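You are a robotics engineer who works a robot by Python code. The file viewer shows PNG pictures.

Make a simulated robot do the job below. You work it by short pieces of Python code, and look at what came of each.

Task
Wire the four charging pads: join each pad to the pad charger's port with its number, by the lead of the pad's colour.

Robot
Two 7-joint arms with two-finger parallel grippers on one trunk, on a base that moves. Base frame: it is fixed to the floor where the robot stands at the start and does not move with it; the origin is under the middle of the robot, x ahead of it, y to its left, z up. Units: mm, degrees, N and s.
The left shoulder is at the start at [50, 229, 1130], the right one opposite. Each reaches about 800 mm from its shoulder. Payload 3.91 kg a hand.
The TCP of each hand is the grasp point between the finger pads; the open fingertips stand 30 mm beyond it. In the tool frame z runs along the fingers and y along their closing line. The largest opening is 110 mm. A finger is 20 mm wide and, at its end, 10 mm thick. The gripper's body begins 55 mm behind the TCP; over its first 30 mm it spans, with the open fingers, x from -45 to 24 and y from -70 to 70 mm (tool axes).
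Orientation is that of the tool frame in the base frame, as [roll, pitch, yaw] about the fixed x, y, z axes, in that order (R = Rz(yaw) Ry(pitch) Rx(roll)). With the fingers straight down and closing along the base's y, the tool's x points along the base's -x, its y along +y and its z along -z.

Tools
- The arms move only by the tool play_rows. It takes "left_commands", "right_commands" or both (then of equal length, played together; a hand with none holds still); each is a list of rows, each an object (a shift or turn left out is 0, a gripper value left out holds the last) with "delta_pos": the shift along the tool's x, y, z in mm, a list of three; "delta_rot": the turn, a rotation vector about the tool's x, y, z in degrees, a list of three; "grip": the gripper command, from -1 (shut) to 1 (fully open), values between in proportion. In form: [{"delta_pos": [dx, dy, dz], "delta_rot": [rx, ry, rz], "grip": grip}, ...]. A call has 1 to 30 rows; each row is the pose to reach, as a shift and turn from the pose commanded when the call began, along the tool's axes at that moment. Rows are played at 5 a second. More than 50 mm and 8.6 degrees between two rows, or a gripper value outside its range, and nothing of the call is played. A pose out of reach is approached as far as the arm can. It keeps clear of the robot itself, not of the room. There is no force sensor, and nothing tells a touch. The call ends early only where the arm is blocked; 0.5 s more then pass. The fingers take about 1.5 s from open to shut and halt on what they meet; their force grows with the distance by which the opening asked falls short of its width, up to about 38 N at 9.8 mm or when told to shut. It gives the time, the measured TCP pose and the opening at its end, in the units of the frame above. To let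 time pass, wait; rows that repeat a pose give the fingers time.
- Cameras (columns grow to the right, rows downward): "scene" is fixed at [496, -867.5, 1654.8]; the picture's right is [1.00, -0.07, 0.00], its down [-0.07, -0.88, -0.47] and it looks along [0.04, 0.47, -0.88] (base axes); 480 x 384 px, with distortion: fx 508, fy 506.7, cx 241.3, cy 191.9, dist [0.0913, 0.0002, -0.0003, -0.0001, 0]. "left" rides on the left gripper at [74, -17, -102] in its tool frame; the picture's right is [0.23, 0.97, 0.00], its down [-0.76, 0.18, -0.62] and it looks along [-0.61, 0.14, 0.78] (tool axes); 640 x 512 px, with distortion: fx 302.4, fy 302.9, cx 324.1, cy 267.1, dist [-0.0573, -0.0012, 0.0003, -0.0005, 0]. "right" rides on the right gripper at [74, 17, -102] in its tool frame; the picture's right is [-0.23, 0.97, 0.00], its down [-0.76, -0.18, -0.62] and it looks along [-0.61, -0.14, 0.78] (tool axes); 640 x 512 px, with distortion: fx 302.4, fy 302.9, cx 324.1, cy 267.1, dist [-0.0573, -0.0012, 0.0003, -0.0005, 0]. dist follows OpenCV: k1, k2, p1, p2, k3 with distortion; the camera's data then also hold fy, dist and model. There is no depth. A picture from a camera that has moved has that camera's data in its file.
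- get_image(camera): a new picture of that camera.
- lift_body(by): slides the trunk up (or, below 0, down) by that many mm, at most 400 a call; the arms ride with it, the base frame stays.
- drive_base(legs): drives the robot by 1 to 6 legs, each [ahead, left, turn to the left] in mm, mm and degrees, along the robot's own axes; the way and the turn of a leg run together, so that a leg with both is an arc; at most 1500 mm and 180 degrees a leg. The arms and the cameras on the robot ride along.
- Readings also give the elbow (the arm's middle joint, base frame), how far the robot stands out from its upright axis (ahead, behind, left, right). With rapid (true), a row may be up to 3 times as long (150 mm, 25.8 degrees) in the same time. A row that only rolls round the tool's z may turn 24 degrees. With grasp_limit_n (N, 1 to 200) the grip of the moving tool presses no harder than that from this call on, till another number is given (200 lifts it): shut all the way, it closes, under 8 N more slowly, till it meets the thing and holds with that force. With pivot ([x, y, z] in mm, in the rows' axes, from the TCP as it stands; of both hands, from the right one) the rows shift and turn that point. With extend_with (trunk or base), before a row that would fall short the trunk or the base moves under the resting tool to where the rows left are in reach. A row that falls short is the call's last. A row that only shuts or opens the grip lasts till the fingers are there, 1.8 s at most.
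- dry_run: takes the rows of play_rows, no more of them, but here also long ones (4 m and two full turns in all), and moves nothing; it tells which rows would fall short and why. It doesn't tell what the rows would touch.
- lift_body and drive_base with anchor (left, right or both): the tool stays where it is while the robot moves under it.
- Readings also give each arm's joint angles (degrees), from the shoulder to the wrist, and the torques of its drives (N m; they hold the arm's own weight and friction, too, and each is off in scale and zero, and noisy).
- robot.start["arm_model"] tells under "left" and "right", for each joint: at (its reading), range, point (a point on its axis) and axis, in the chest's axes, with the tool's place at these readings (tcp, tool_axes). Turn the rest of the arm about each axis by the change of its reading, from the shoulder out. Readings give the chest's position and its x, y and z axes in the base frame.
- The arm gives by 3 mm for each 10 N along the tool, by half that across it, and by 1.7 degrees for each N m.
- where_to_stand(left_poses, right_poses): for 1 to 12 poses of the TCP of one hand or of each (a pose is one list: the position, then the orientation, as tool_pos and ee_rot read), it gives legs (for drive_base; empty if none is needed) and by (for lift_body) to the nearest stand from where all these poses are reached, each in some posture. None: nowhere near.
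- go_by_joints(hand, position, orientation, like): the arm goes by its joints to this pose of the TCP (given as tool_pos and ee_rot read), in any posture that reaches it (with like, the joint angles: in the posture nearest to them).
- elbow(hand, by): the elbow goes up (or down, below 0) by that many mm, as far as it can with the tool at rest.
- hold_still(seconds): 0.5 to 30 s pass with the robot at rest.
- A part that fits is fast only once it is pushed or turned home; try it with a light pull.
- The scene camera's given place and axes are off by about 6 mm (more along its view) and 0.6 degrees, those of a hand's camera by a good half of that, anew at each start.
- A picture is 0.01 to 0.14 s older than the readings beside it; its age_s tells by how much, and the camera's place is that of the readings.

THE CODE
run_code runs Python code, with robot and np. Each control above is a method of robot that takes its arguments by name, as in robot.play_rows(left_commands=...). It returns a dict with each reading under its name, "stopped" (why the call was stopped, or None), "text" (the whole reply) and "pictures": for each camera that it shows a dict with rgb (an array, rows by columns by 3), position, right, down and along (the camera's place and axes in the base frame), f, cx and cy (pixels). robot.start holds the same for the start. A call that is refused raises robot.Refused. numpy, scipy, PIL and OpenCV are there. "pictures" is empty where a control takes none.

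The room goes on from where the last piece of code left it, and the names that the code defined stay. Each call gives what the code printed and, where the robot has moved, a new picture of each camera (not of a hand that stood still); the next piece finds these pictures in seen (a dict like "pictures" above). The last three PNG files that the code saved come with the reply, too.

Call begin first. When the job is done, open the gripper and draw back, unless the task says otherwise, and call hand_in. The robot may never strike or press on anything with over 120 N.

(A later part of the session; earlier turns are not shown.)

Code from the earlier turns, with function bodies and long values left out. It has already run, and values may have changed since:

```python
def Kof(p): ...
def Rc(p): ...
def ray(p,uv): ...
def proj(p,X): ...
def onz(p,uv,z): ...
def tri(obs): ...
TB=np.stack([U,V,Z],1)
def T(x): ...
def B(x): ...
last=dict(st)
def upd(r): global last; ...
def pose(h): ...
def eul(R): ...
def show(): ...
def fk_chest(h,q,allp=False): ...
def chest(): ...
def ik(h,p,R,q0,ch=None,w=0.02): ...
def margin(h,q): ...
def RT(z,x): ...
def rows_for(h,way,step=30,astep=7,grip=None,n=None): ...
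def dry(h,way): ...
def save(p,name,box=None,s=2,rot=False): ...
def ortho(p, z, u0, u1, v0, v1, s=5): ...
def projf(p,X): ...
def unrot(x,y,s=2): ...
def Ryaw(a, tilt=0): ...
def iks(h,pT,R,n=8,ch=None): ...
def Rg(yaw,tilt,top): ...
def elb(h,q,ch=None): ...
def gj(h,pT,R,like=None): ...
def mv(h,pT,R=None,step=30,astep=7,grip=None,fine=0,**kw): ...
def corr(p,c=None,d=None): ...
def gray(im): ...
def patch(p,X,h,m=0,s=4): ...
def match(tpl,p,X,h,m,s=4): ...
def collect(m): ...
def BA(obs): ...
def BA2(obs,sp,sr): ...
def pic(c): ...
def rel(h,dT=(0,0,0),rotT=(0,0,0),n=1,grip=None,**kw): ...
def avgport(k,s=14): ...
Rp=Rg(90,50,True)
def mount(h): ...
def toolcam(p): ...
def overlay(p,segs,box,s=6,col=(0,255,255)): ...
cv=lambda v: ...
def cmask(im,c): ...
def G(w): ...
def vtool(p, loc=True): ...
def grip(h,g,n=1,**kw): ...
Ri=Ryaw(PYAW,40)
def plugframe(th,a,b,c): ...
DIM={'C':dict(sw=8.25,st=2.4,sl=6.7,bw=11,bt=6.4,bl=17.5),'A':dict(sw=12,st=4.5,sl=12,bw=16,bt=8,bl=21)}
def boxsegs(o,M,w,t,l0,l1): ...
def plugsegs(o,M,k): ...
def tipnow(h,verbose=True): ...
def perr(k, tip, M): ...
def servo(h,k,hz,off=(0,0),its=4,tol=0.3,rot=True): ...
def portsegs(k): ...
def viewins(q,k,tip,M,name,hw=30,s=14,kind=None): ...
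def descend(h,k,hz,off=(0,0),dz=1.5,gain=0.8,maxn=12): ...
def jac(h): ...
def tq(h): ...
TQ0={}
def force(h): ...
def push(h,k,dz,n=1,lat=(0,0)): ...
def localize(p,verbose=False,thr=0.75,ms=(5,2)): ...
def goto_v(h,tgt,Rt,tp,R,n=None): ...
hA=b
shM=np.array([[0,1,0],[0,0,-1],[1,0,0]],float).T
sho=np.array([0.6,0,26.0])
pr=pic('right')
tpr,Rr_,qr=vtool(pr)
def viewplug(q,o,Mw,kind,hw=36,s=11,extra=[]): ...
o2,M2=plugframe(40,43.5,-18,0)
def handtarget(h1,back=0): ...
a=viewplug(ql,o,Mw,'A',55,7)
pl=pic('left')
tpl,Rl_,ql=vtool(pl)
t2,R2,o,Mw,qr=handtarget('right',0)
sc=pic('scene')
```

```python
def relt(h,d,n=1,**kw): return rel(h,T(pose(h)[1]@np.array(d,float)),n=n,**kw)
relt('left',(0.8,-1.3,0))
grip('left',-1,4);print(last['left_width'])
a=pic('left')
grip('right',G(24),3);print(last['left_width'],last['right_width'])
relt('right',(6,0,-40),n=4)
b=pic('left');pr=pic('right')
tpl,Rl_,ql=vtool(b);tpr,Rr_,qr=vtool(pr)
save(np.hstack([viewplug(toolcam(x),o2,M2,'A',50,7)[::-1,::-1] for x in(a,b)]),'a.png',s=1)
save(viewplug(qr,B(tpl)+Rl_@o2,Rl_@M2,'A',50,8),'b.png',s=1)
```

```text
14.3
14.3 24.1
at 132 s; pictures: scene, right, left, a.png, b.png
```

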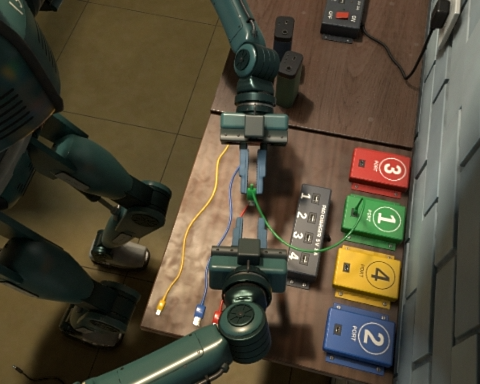

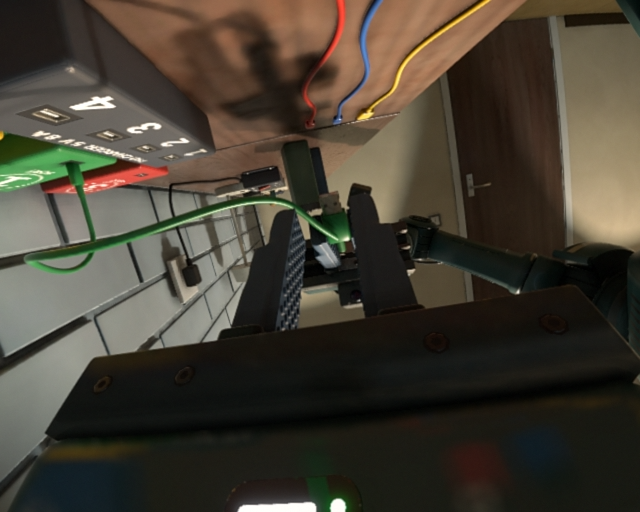

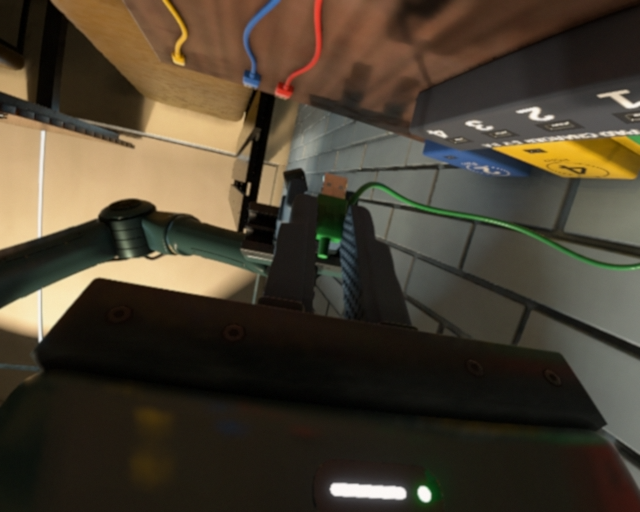

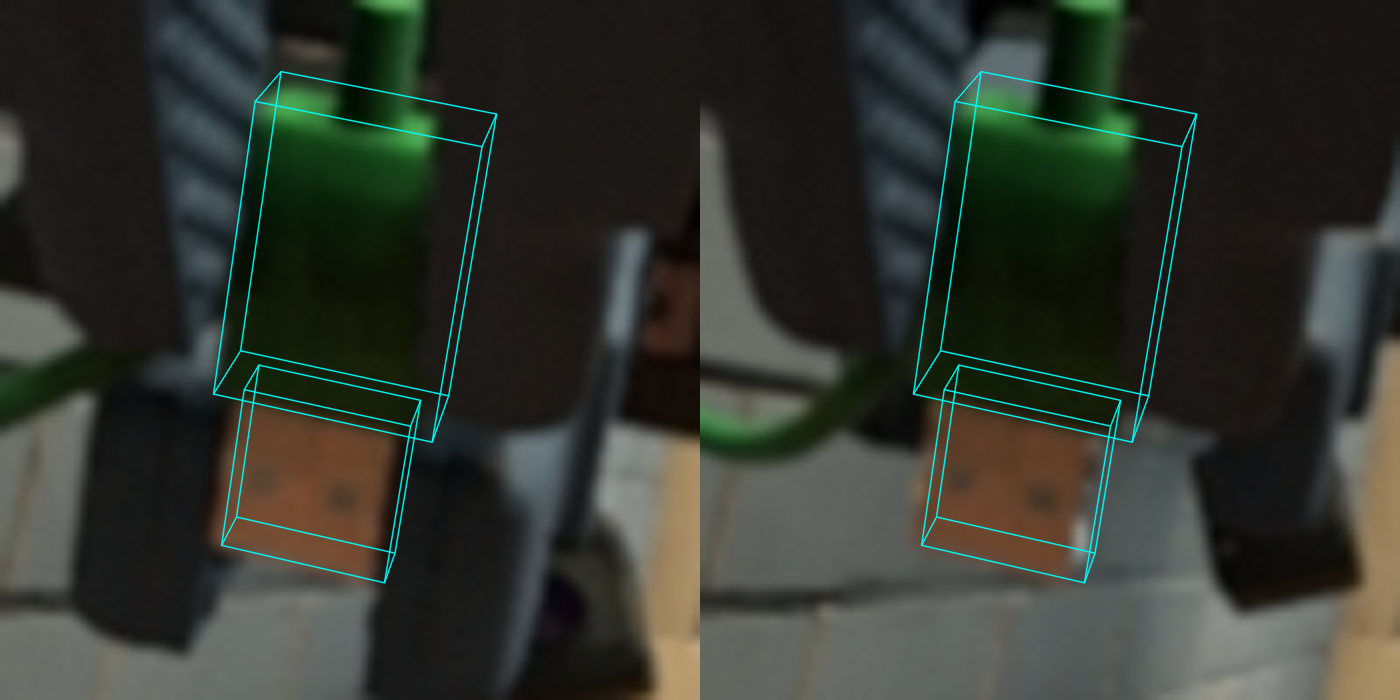

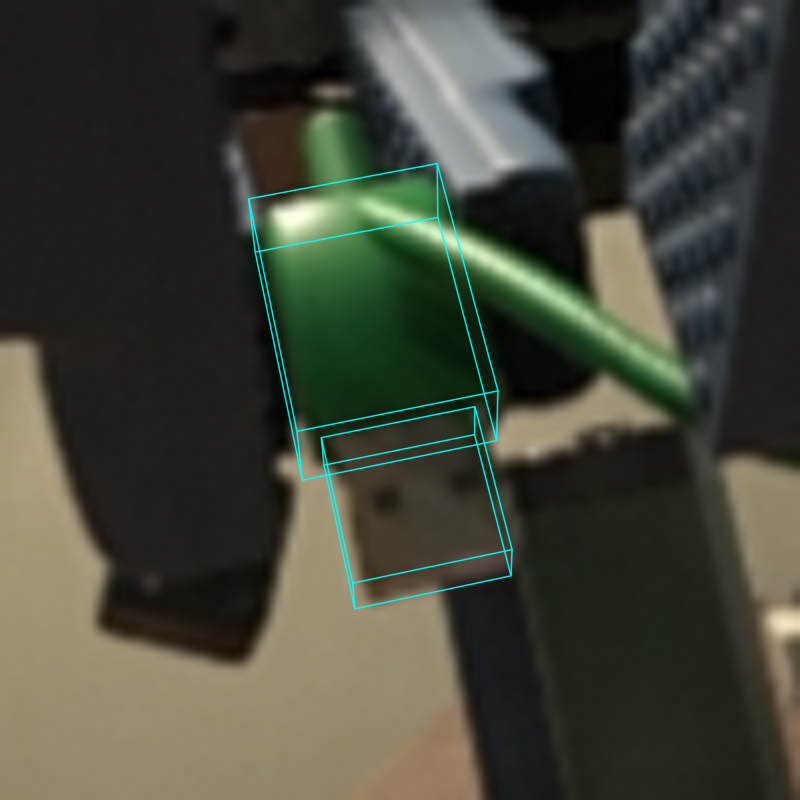

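```python
mv('right',[640,-420,930],pose('right')[1]);mv('right',[600,-480,1000],Ryaw(90,50))
print(dry('left',[([660,-250,960],Ryaw(-40,45)),([670,-200,970],Ri),([690,-70,990],Ri),([749,-229,930],Ri),([749,-229,868],Ri)]))
mv('left',[660,-250,960],Ryaw(-40,45),step=20,astep=6);mv('left',[670,-200,970],Ri,step=20,astep=6);mv('left',[690,-70,990],Ri,step=20);show()
```

```text
every row is in reach
left T [688.56 -67.56 990.8 ] z [ 0.65 -0.   -0.76] x [-0.76  0.   -0.65] w 14.3 q [72.0, 54.3, -68.0, 124.7, 48.7, -85.0, 64.9] elb [ 438.24  197.03 1074.1 ]
right T [ 600.1  -477.92  999.9 ] z [-0.    0.77 -0.64] x [ 0.   -0.64 -0.77] w 24.3 q [65.8, 73.2, -63.4, 113.2, 126.3, -65.8, -59.0] elb [ 351.69 -793.82 1094.3 ]
base [106.5, -322.8, -17.3] chest [ 200.12 -274.02 1129.3 ] t 140.2
at 140 s; pictures: scene, right, left
```

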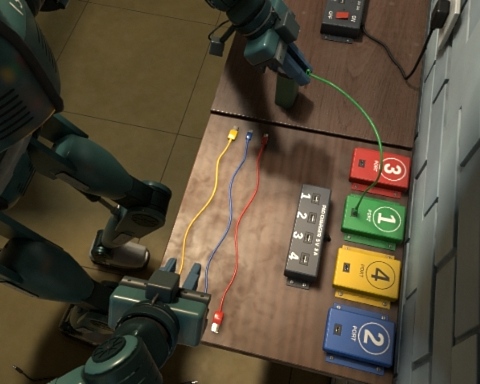

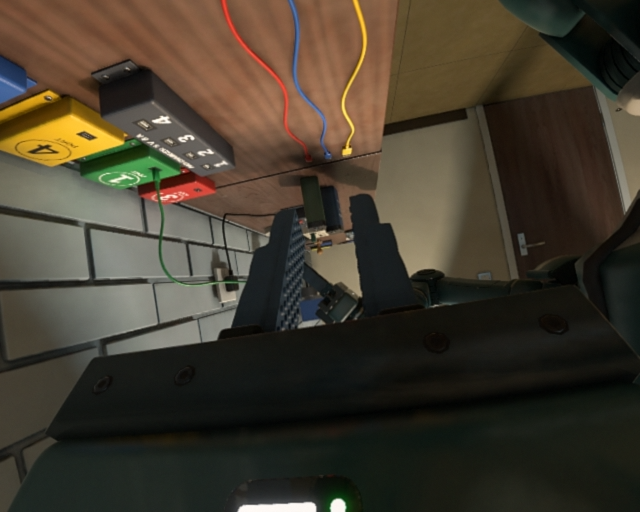

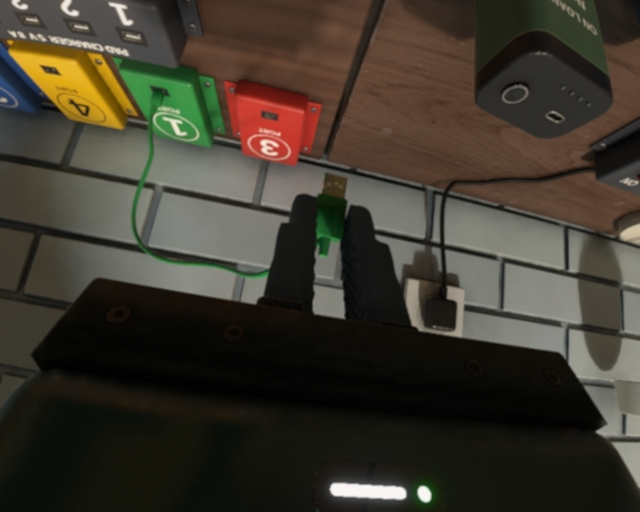

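```python
mv('left',[720,-130,940],Ri,step=20);mv('left',[749,-229,900],Ri,step=15)
mv('right',[780,-420,960],Ryaw(90,50),grip=G(40));mv('right',[795,-310,905],Ryaw(90,50),step=20)
tipo,tipM=plugframe(40,43.6,-18,0.45)
pl=pic('left');save(viewplug(toolcam(pl),tipo,tipM,'A',45,9)[::-1,::-1],'c.png',s=1)
tip,M,p,q,n=tipnow('left');print(perr('1',tip,M),n)
pr=pic('right');qr=localize(pr,True)[0]
viewins(qr,'1',tip,M,'a.png',hw=40,s=10);show()
```

```text
!! off right [-2.92 -1.36 -2.9 ] 0.4 
!! off right [ 4.18  1.19 -1.8 ] 0.2 
(array([ 1.79, -0.54, 21.37]), array([-0.04,  0.2 ,  0.39])) 12
loc ['d2', 'd3', 'PAD', '5V', '8A', 'RGER', 'gP', 'yP', 'gD', 'rD', 'yS'] [ 0.54 -0.11  0.52] [-0.04 -0.04 -0.07]
left T [ 749.55 -229.08  900.7 ] z [ 0.64 -0.01 -0.76] x [-0.76  0.01 -0.64] w 14.3 q [68.0, 22.0, -78.5, 98.7, 31.9, -83.3, 72.8] elb [ 522.99   55.54 1024.6 ]
right T [ 799.18 -308.81  903.2 ] z [ 0.    0.77 -0.64] x [-0.   -0.64 -0.77] w 40.4 q [71.0, 21.4, -72.0, 55.6, 115.2, -65.0, -69.2] elb [ 531.94 -595.11 1039.9 ]
base [106.5, -322.8, -17.3] chest [ 199.83 -274.74 1129.6 ] t 148.0
at 148 s; pictures: scene, right, left, c.png, a.png
```

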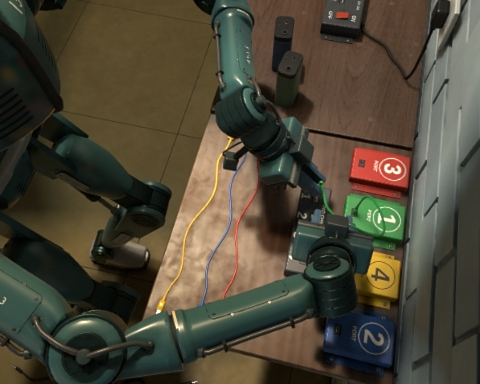

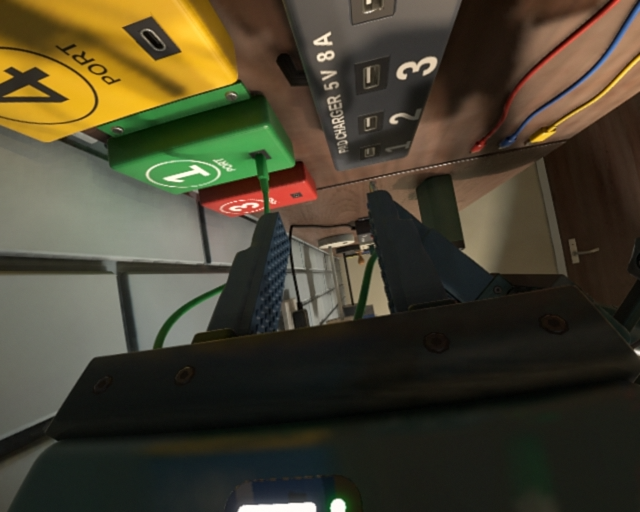

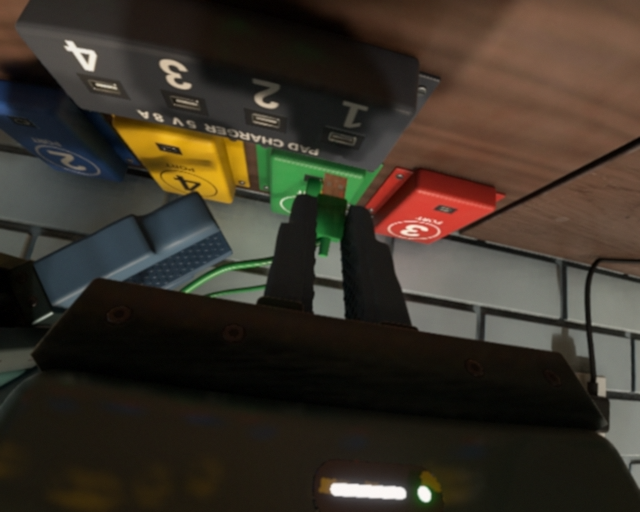

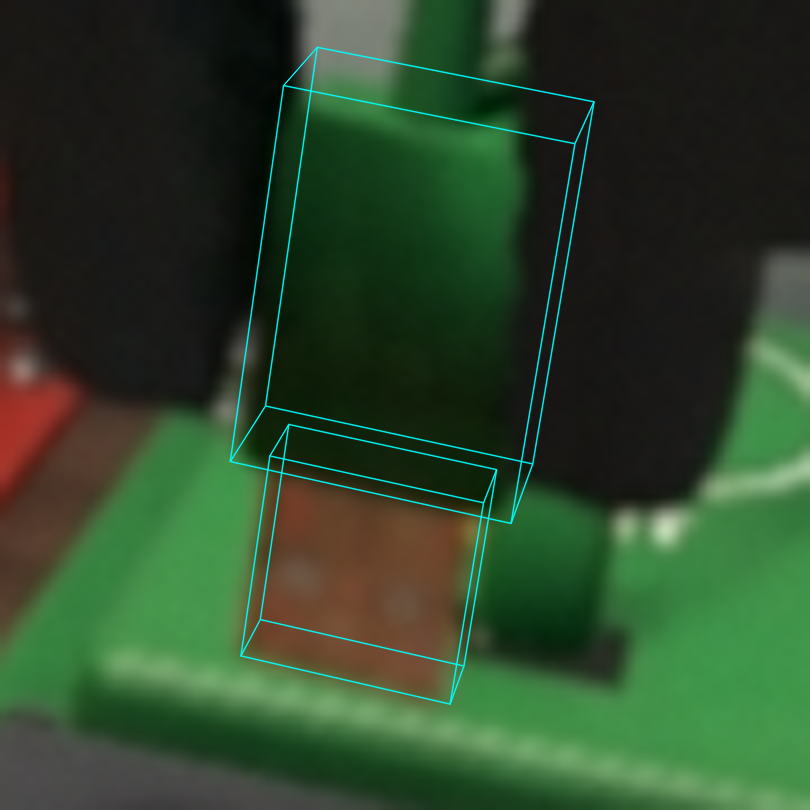

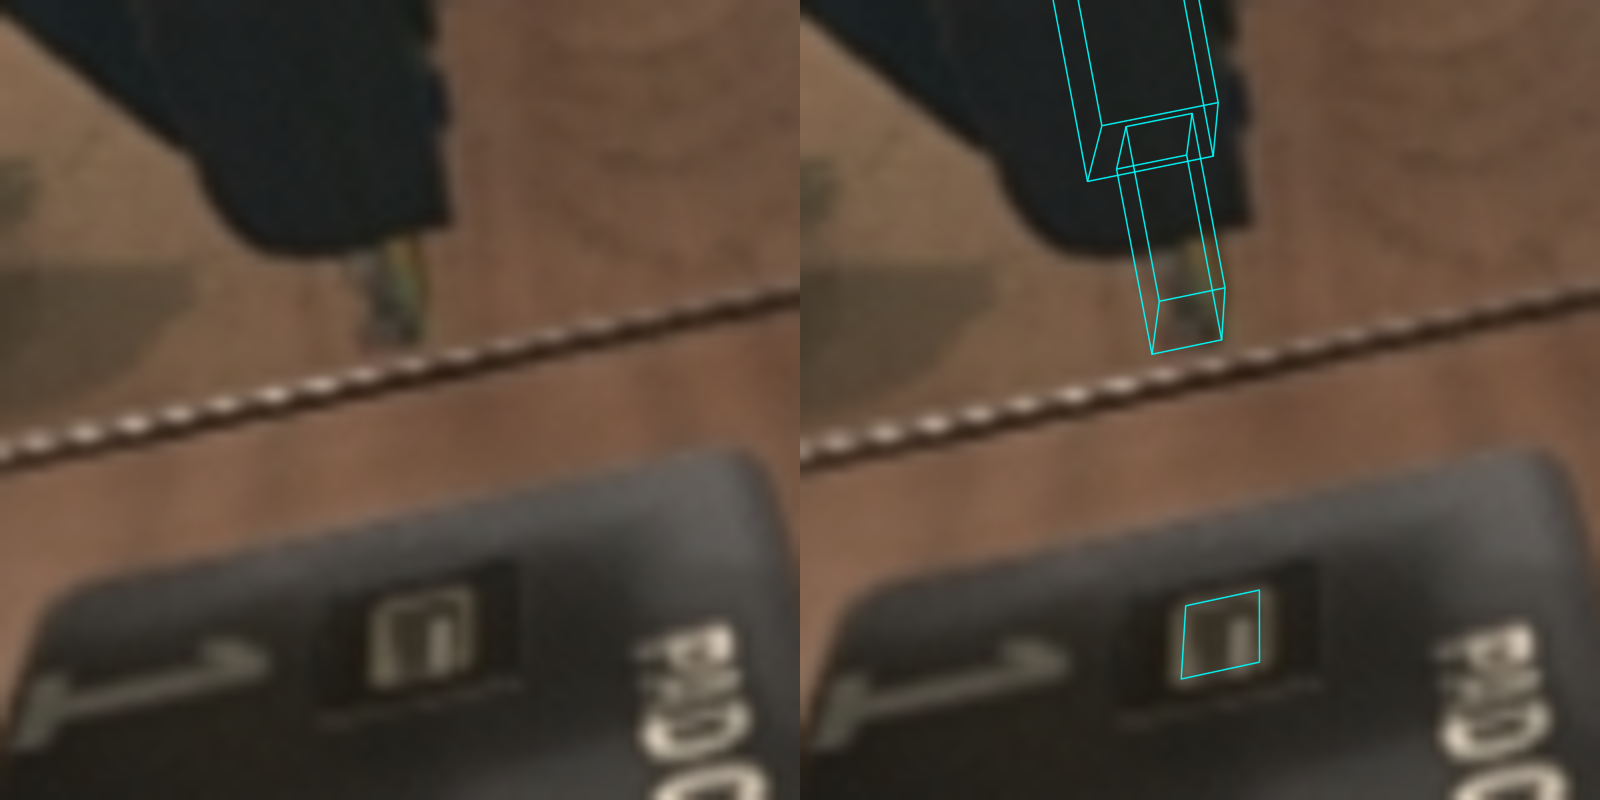

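```python
tipo,tipM=plugframe(40,43.3,-18.25,0.5)
TQ0.pop('left',None)
tip,M,p,q=servo('left','1',8,its=1)
tip,M,q,e=descend('left','1',1.4,gain=0.6)
TQ0['left']=tq('left')
pr=pic('right');qr=localize(pr)[0]
viewins(qr,'1',tip,M,'a.png',s=10);_=viewins(q,'1',tip,M,'b.png',s=10)
```

```text
tip [ 2.03 -0.5  21.68] rot [-0.04  0.2   0.4 ] n 12
  tip [-0.36 -0.87  7.03] rot [-0.01  0.23  0.4 ] n 11
  start [-0.36 -0.87  7.03] [-0.01  0.23  0.4 ] 11
  push 1.5 [0.2 0.5] tip [0.31 0.43 5.69] rot [-0.03  0.18  0.39] 11 F 
  push 1.5 [-0.2 -0.3] tip [0.37 0.54 4.07] rot [-0.05  0.19  0.37] 10 F 
  push 1.5 [-0.2 -0.3] tip [-0.69  0.12  2.97] rot [-0.04  0.2   0.4 ] 10 F 
  push 1.5 [ 0.4 -0.1] tip [0.37 0.74 1.9 ] rot [-0.06  0.2   0.34] 10 F 
  push 0.7 [-0.2 -0.4] tip [ 0.61 -0.26  1.66] rot [-0.08  0.19  0.35] 9 F
at 151 s; pictures: scene, left, a.png, b.png
```

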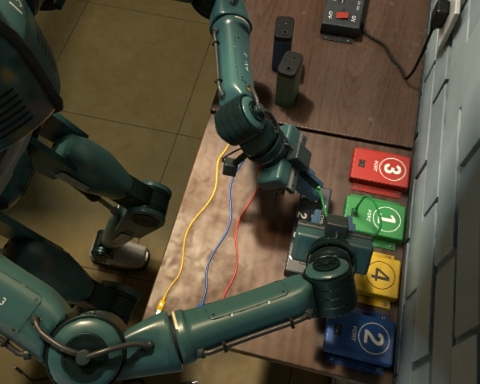

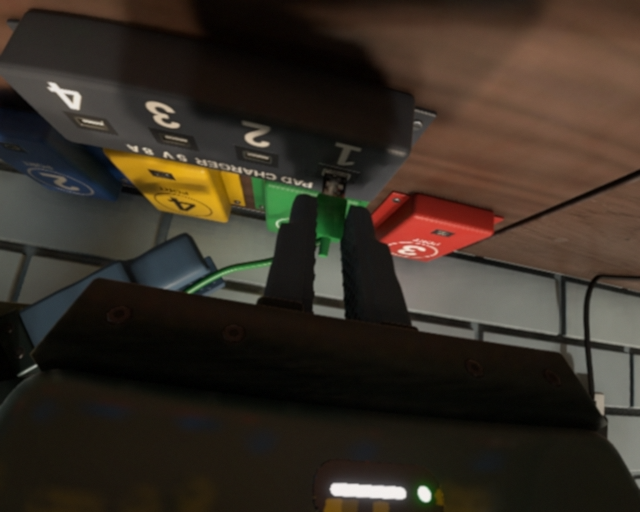

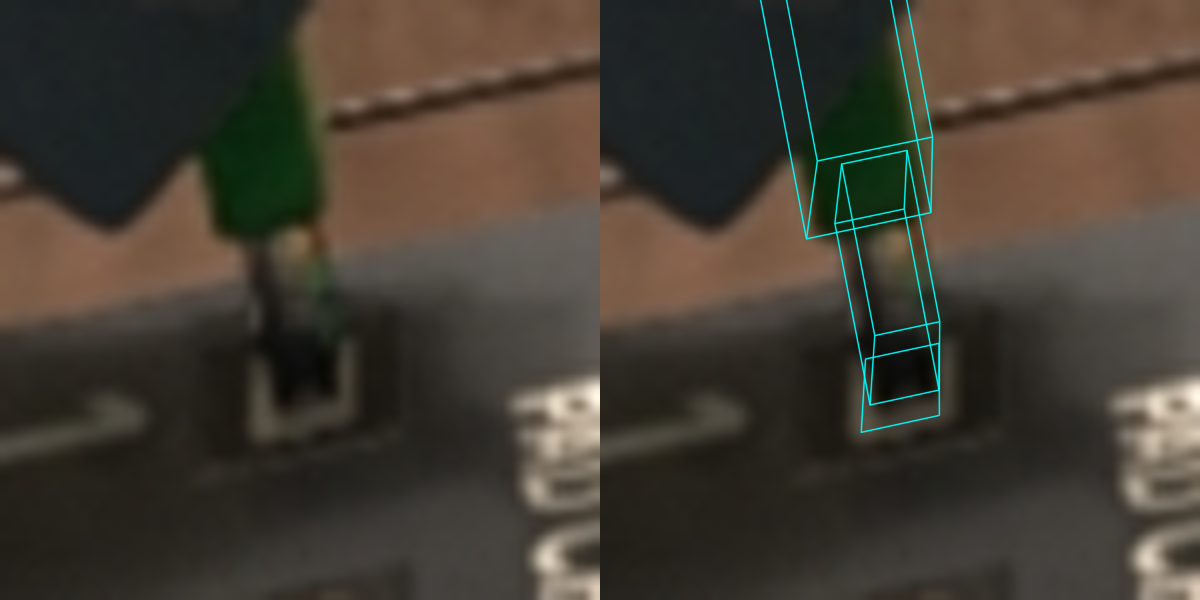

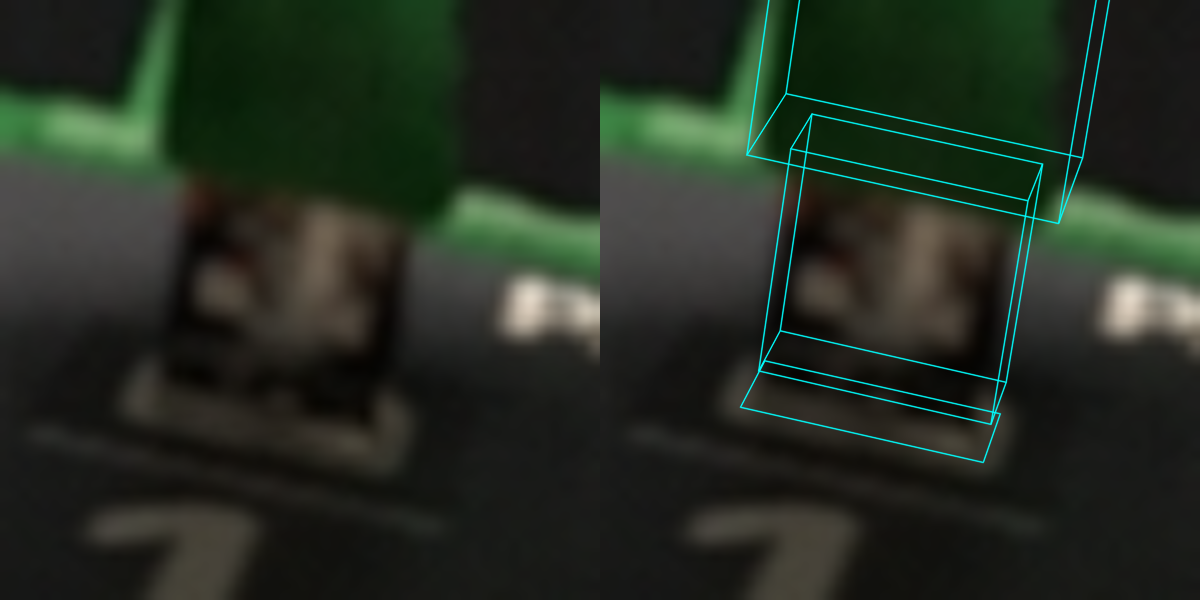

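```python
tip,M,q,e=push('left','1',1.2,lat=(-0.4,0.1))
for i in range(5):
    tip,M,q,e=push('left','1',1.5)
    if force('left')[2]<-10:break
pr=pic('right');qr=localize(pr)[0]
viewins(qr,'1',tip,M,'a.png',s=10);_=viewins(q,'1',tip,M,'b.png',s=10)
```

```text
push 1.2 [-0.4  0.1] tip [ 0.78 -0.22  0.41] rot [-0.07  0.28  0.35] 9 F [-2.  1. -1.]
  push 1.5 [0 0] tip [-0.05 -0.25 -1.15] rot [-0.11  0.36  0.33] 9 F [-2.  1. -1.]
  push 1.5 [0 0] tip [-0.07 -0.24 -1.96] rot [-0.08  0.37  0.34] 9 F [-2.  1. -2.]
  push 1.5 [0 0] tip [-0.06 -0.25 -2.45] rot [-0.08  0.44  0.33] 9 F [-1.  1. -3.]
  push 1.5 [0 0] tip [-0.05 -0.24 -3.06] rot [-0.07  0.51  0.34] 9 F [-1.  1. -4.]
  push 1.5 [0 0] tip [-0.06 -0.25 -4.93] rot [-0.04  0.52  0.3 ] 8 F [-2.  1. -3.]
at 154 s; pictures: scene, left, a.png, b.png
```

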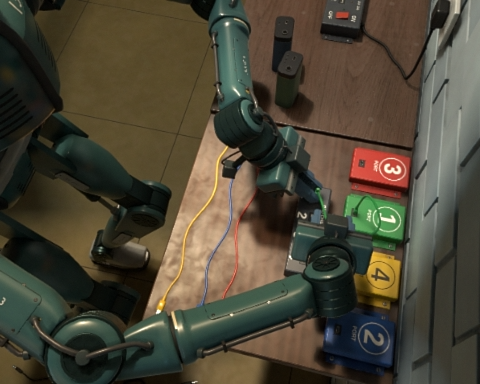

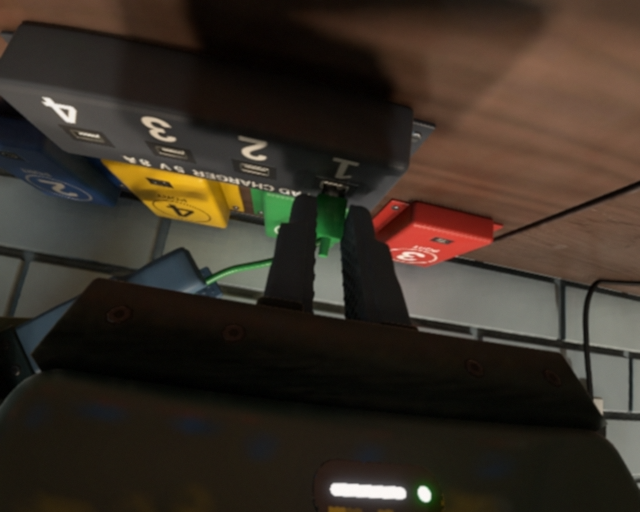

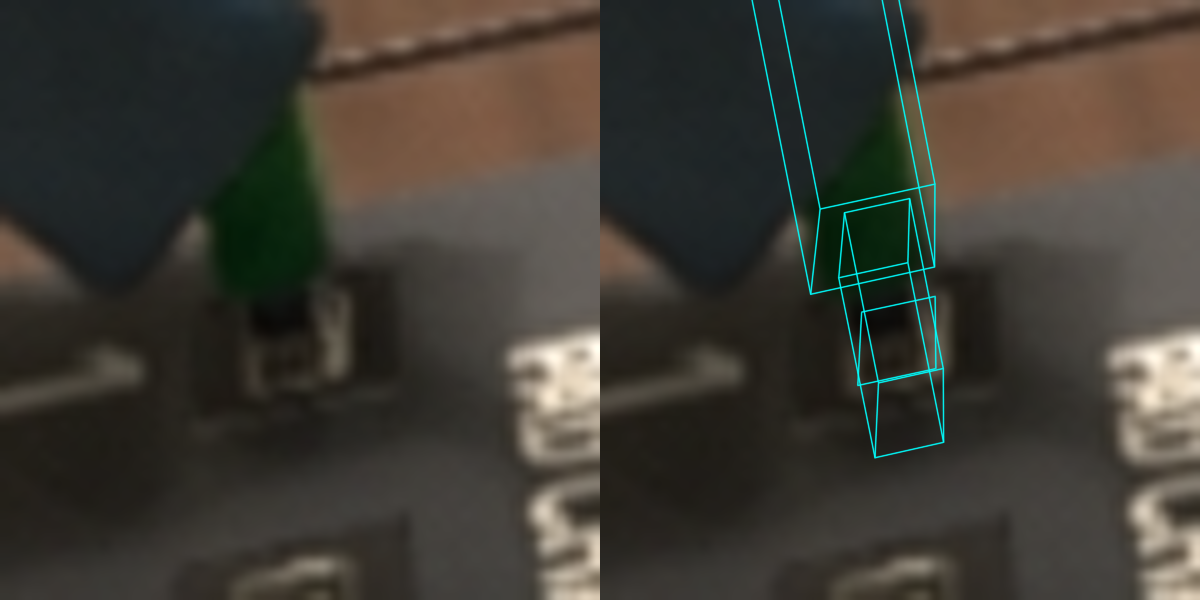

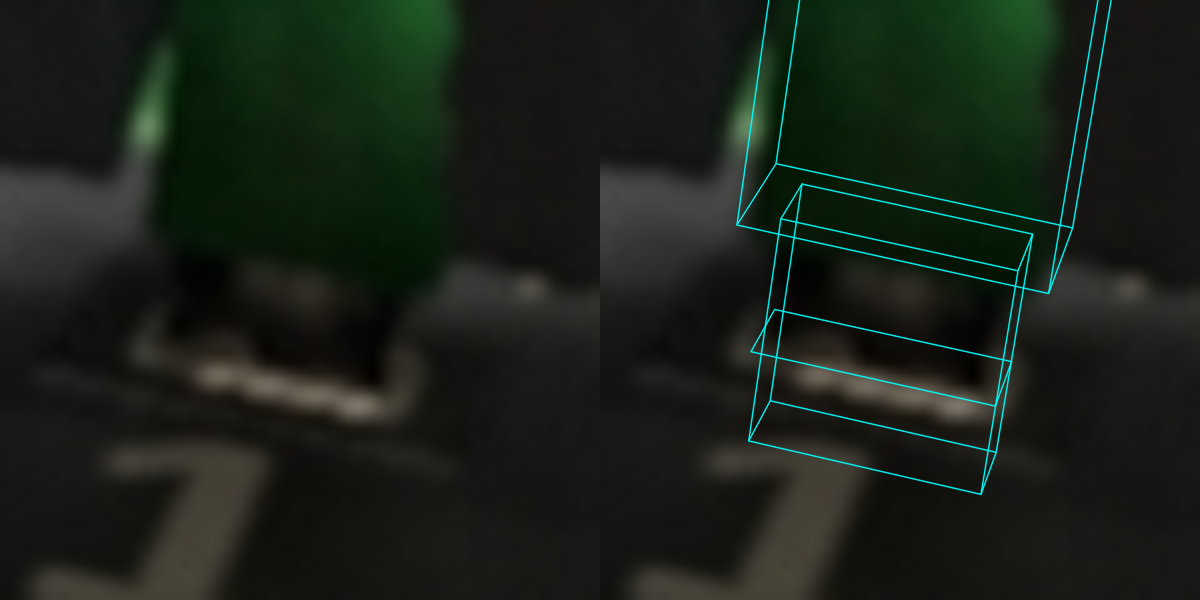

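```python
def seat(h,k,fmax=20,nmax=16,dz=1.5,depth=-20):
    es=[]
    for i in range(nmax):
        tip,M,q,e=push(h,k,dz);es.append(e[2]);f=force(h)[2]
        if f<-fmax or (e[2]<depth and len(es)>=3 and es[-3]-es[-1]<0.35 and f<-12):break
    return tip,M,q,e
tip,M,q,e=seat('left','1',fmax=22,depth=-10.5)
pr=pic('right');qr=localize(pr)[0]
viewins(qr,'1',tip,M,'a.png',s=10);_=viewins(q,'1',tip,M,'b.png',s=10)
```

```text
push 1.5 [0 0] tip [-0.   -0.25 -5.69] rot [0.36 0.53 0.04] 8 F [-3.  2. -4.]
  push 1.5 [0 0] tip [-0.04 -0.23 -6.04] rot [ 0.33  0.63 -0.03] 8 F [-2.  0. -6.]
  push 1.5 [0 0] tip [ 0.01 -0.28 -6.51] rot [ 0.29  0.75 -0.06] 7 F [-2. -0. -7.]
  push 1.5 [0 0] tip [ 0.01 -0.27 -6.97] rot [ 0.28  0.85 -0.06] 8 F [-1. -0. -9.]
  push 1.5 [0 0] tip [-0.01 -0.24 -7.43] rot [ 0.29  0.98 -0.06] 7 F [  0.  -1. -11.]
  push 1.5 [0 0] tip [  0.07  -0.25 -11.02] rot [ 0.29  0.79 -0.07] 7 F [-1. -1. -8.]
  push 1.5 [0 0] tip [  0.11  -0.25 -11.47] rot [ 0.3   0.91 -0.05] 7 F [-1. -1. -9.]
  push 1.5 [0 0] tip [  0.12  -0.25 -11.49] rot [ 0.29  0.96 -0.06] 7 F [ -1.  -1. -10.]
  push 1.5 [0 0] tip [  0.11  -0.26 -11.55] rot [ 0.28  1.06 -0.08] 7 F [ -1.  -0. -10.]
  push 1.5 [0 0] tip [  0.13  -0.26 -11.59] rot [ 0.3   1.21 -0.09] 7 F [ -0.  -2. -14.]
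at 158 s; pictures: scene, left, a.png, b.png
```

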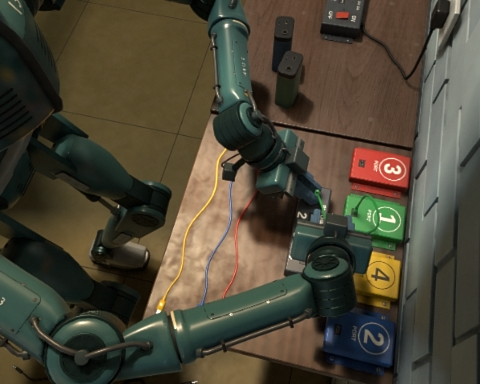

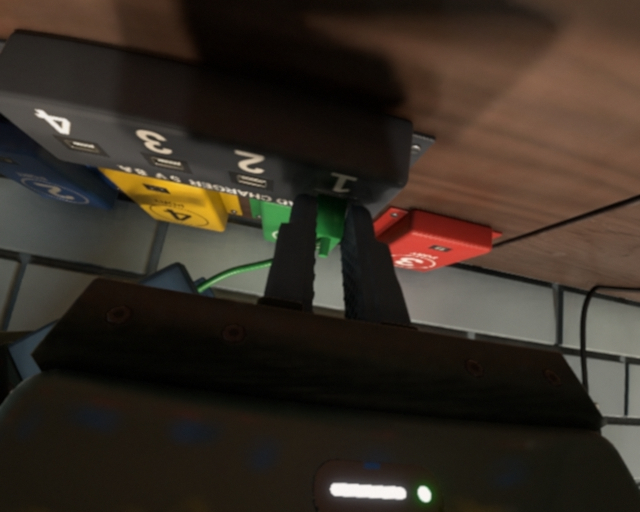

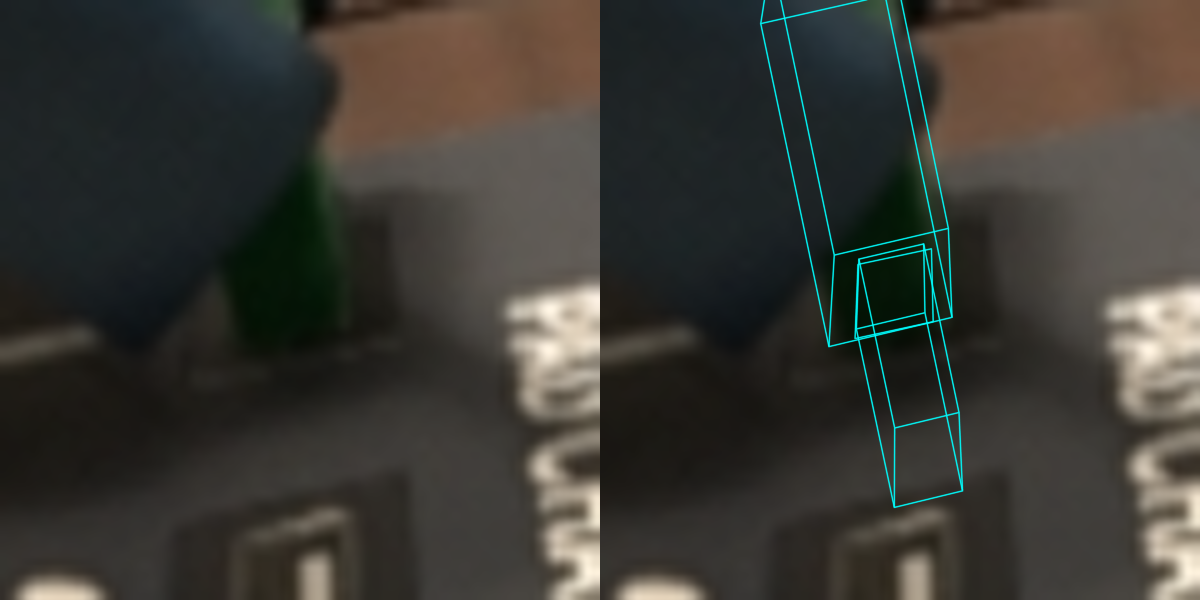

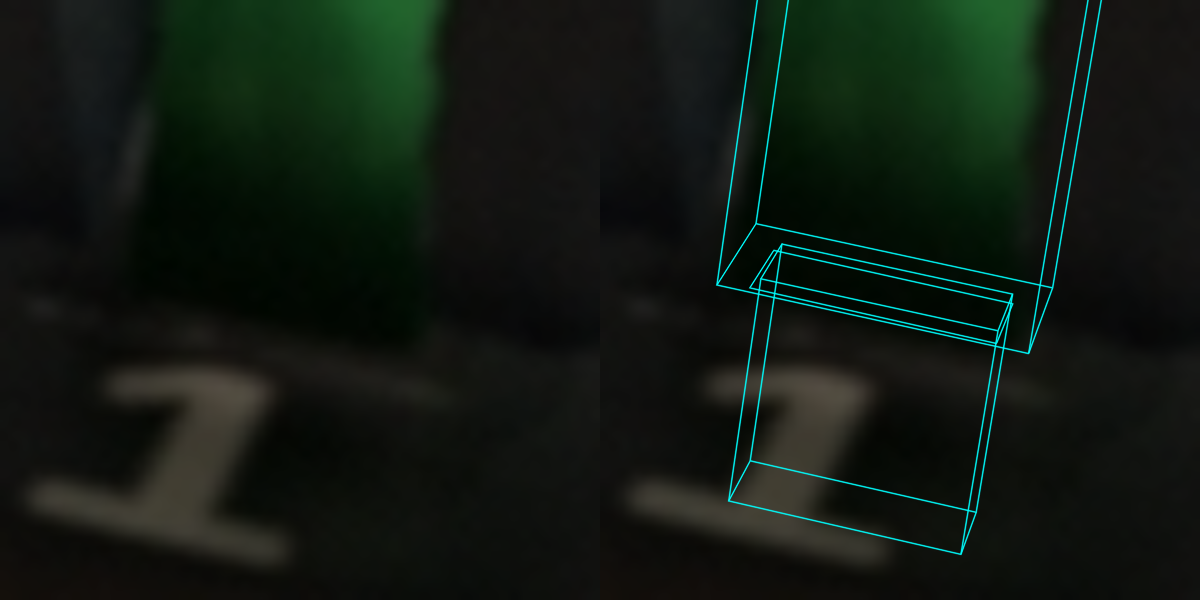

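```python
def finish(h,k,over,w=24):
    push(h,k,-over,n=3);push(h,k,-3.5,n=1);push(h,k,3.5+over*0.8,n=3);push(h,k,-over*0.8+0.5,n=2)
    grip(h,G(w),2)
    rel(h,(-35,0,32),n=4)
finish('left','1',10)
mv('right',[760,-400,950],Ryaw(90,50),step=20)
mv('left',[640,-200,960],Ri)
show()
```

```text
push -10.0 [0 0] tip [  0.12  -0.26 -11.62] rot [0.27 0.46 0.01] 7 F [-1.  0. -2.]
  push -3.5 [0 0] tip [  0.04  -0.22 -11.59] rot [ 0.26 -0.05  0.05] 7 F [-1.  0.  2.]
  push 11.5 [0 0] tip [  0.13  -0.25 -11.59] rot [ 0.28  0.91 -0.08] 7 F [ -1.  -1. -10.]
  push -7.5 [0 0] tip [  0.06  -0.22 -11.58] rot [ 0.17  0.31 -0.09] 7 F [-0. -1. -2.]
left T [ 639.68 -198.89  961.2 ] z [ 0.64 -0.01 -0.77] x [-0.77  0.01 -0.64] w 24.3 q [69.0, 29.9, -74.2, 126.7, 37.1, -102.3, 81.9] elb [ 508.1   97.5 1035.1]
right T [ 759.8  -400.61  951.5 ] z [-0.    0.77 -0.64] x [-0.01 -0.64 -0.77] w 40.4 q [71.5, 39.3, -68.9, 73.3, 118.1, -69.9, -65.2] elb [ 494.71 -684.77 1056.1 ]
base [106.5, -322.8, -17.3] chest [ 199.68 -273.63 1130.1 ] t 165.9
at 166 s; pictures: scene, right, left
```

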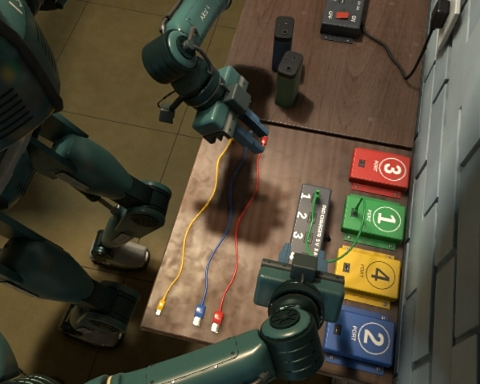

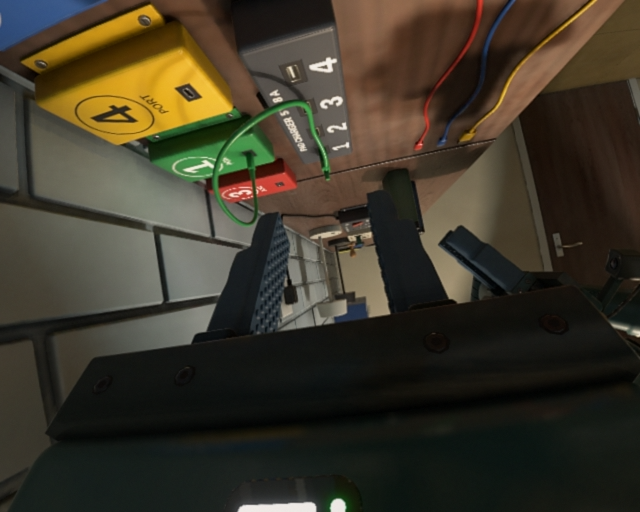

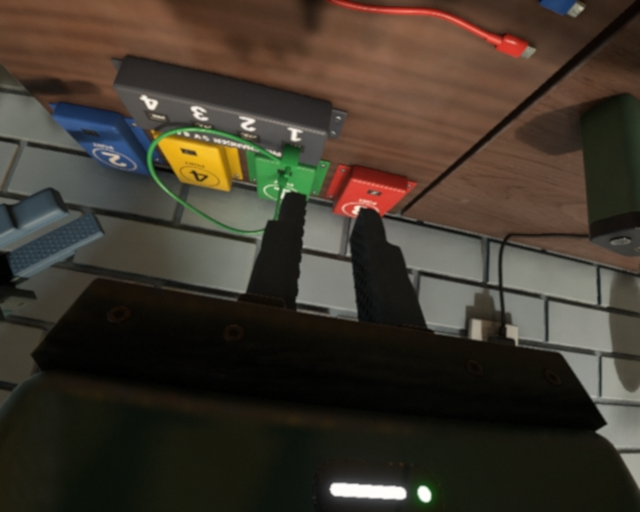

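```python
mv('left',[640,-100,1060],Ri);mv('left',[640,40,1090],Ryaw(-20,40))
mv('right',[680,-400,1020],Ryaw(90,45))
r=upd(robot.drive_base(legs=[[0,70,0]]));show()
print(dry('right',[([690,-280,1010],Ri),([650,-170,950],Rp),([645,-123,830],Rp),([660,-150,950],Rp),([790,-128,940],Ri),([817,-128,853],Ri)]))
```

```text
!! off left [3.96 0.3  1.4 ] 0.3 
left T [ 641.63  110.8  1091.1 ] z [ 0.61 -0.21 -0.76] x [-0.72  0.26 -0.65] w 24.3 q [68.4, 79.7, -43.8, 123.4, 84.9, -75.9, 23.2] elb [ 315.1   328.56 1117.4 ]
right T [ 679.65 -327.21 1019.7 ] z [ 0.01  0.7  -0.71] x [ 0.   -0.71 -0.7 ] w 40.4 q [78.7, 50.8, -70.0, 98.5, 115.4, -69.3, -46.2] elb [ 460.12 -662.69 1092.7 ]
base [131.8, -251.1, -16.9] chest [ 199.94 -204.31 1128.7 ] t 171.5
every row is in reach
at 172 s; pictures: scene, right, left
```

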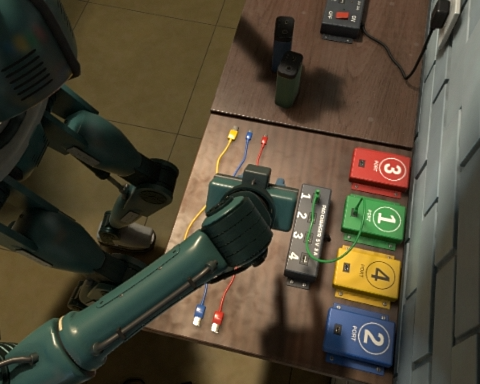

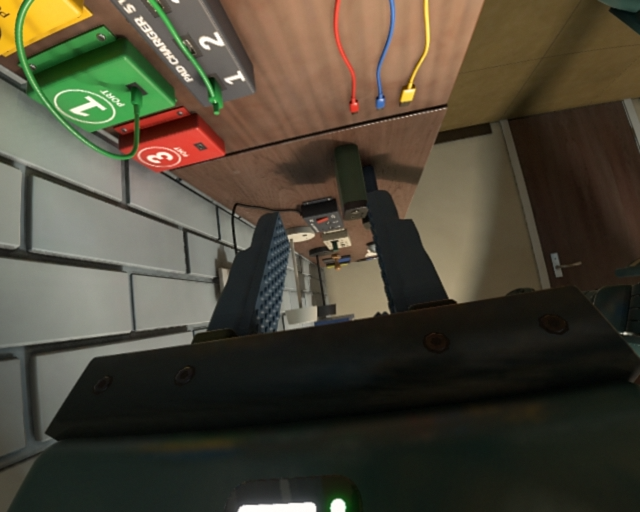

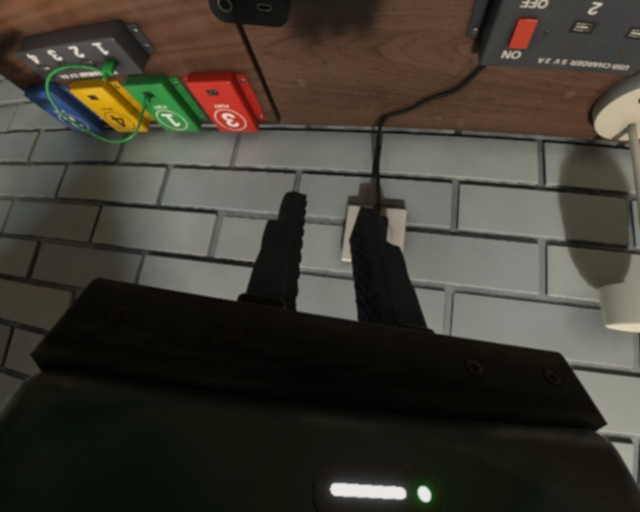

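```python
mv('right',[690,-280,1010],Ri);mv('right',[650,-170,950],Rp,grip=G(24));mv('right',[645,-123,860],Rp,step=20);show()
p=pic('right');tp,R,q=vtool(p);print(tp,localize(p,True)[2])
save(ortho(q,805.3,620,670,-135,-75,12),'a.png',s=1)
```

```text
left T [ 641.66  110.7  1091.3 ] z [ 0.61 -0.21 -0.76] x [-0.72  0.26 -0.65] w 24.3 q [68.4, 79.7, -43.8, 123.4, 84.9, -75.8, 23.2] elb [ 315.31  331.88 1116.1 ]
right T [ 644.73 -121.23  860.9 ] z [-0.    0.77 -0.64] x [0.   0.64 0.77] w 24.1 q [48.2, 18.8, -61.2, 92.4, 77.5, -58.6, 144.6] elb [ 482.86 -516.79  937.9 ]
base [131.9, -250.8, -16.9] chest [ 199.93 -204.63 1128.5 ] t 180.4
[ 644.58 -123.76  860.83] 0
at 180 s; pictures: scene, right, a.png
```

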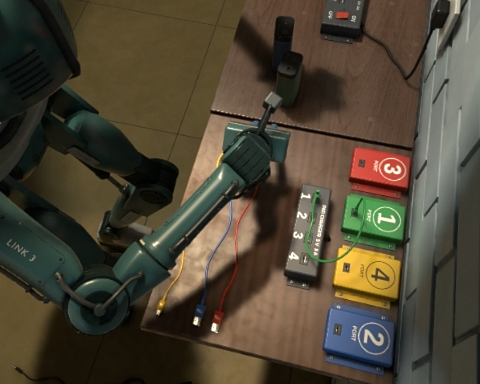

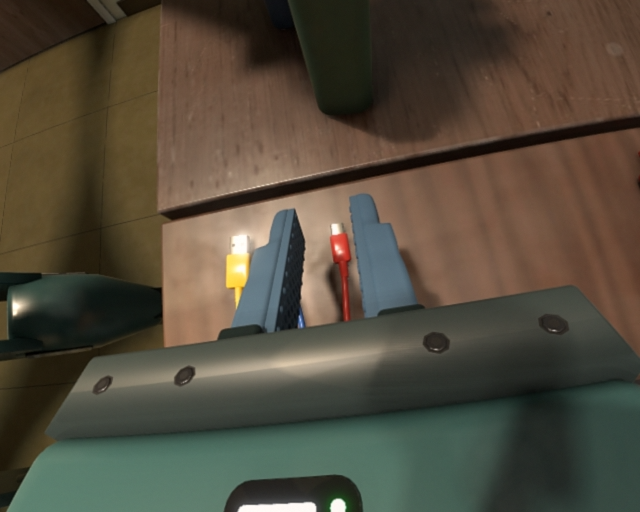

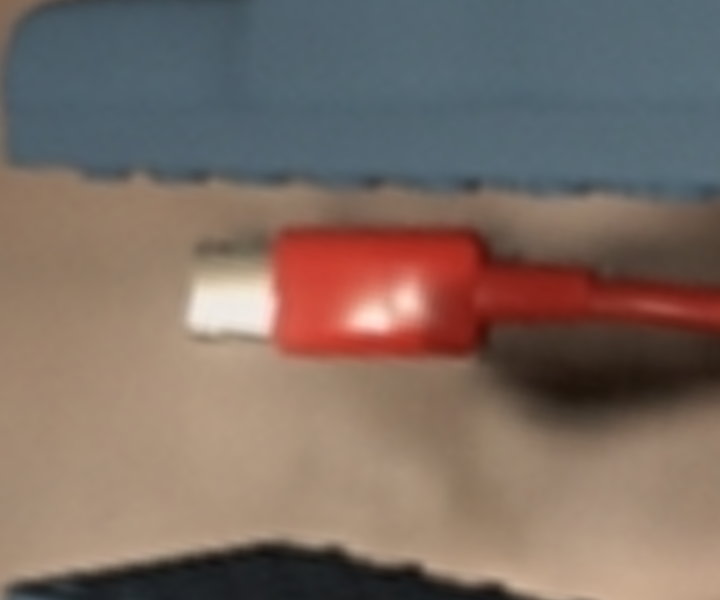

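```python
def redmask(q,c,z,u0,v0,hu=12,hv=25,s=10):
    im=ortho(q,z,u0-hu,u0+hu,v0-hv,v0+hv,s);return im
goto_v('right',[645.7,-127.4,840],Rp,tp,R,n=3)
p=pic('right');tp,R,q=vtool(p,False);print(tp,T(pose('right')[0]))
a=ortho(q,805.3,620,670,-135,-75,12)
save(a,'a.png',s=1)
```

```text
[ 645.41 -125.64  840.  ] [ 645.7 -126.9  838.5]
at 181 s; pictures: scene, right, a.png
```

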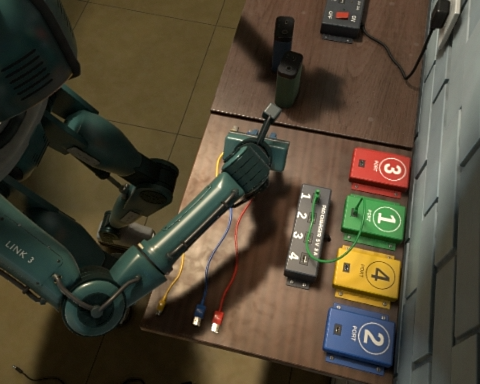

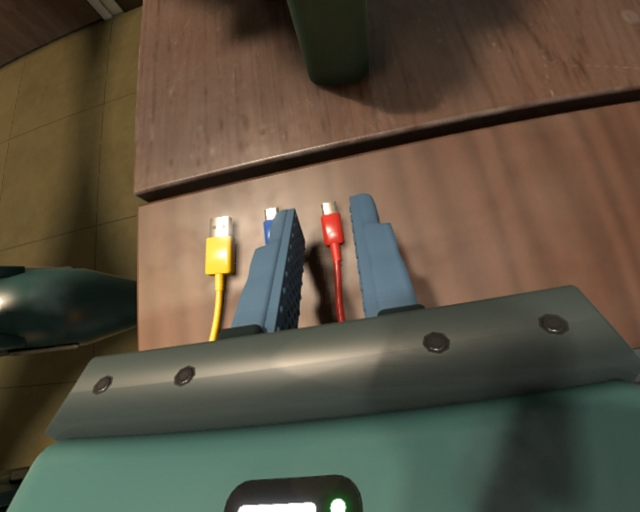

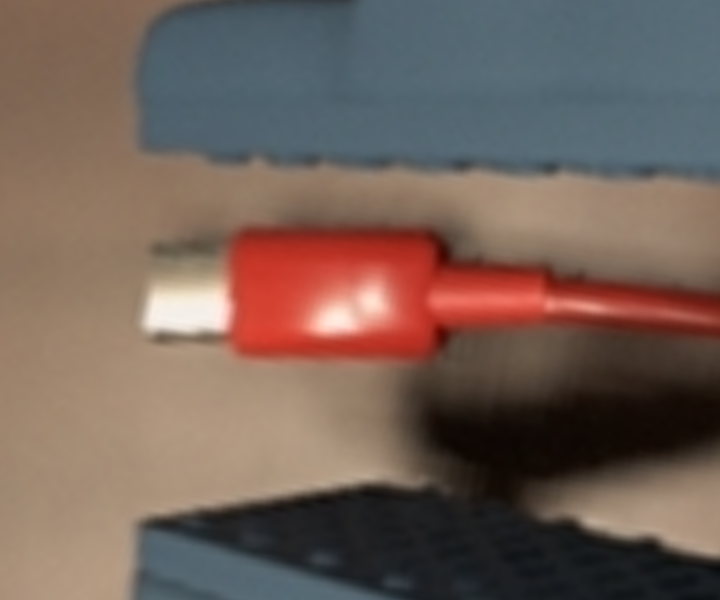

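```python
rel('right',(0.1,1.8,-10.2),n=3)
a=pic('right');print(vtool(a,False)[0],T(pose('right')[0]))
grip('right',G(15));grip('right',-1,3);print(last['right_width'])
b=pic('right')
rel('right',(0,-5,50),n=4);c=pic('right')
tipo,tipM=plugframe(40,35.3,-24.2,0.0)
save(np.hstack([viewplug(toolcam(x),tipo,tipM,'C',32,9) for x in(a,b,c)]),'a.png',s=1)
```

```text
[ 646.92 -124.83  829.12] [ 646.55 -124.64  829.1 ]
9.8
at 185 s; pictures: scene, right, a.png
```

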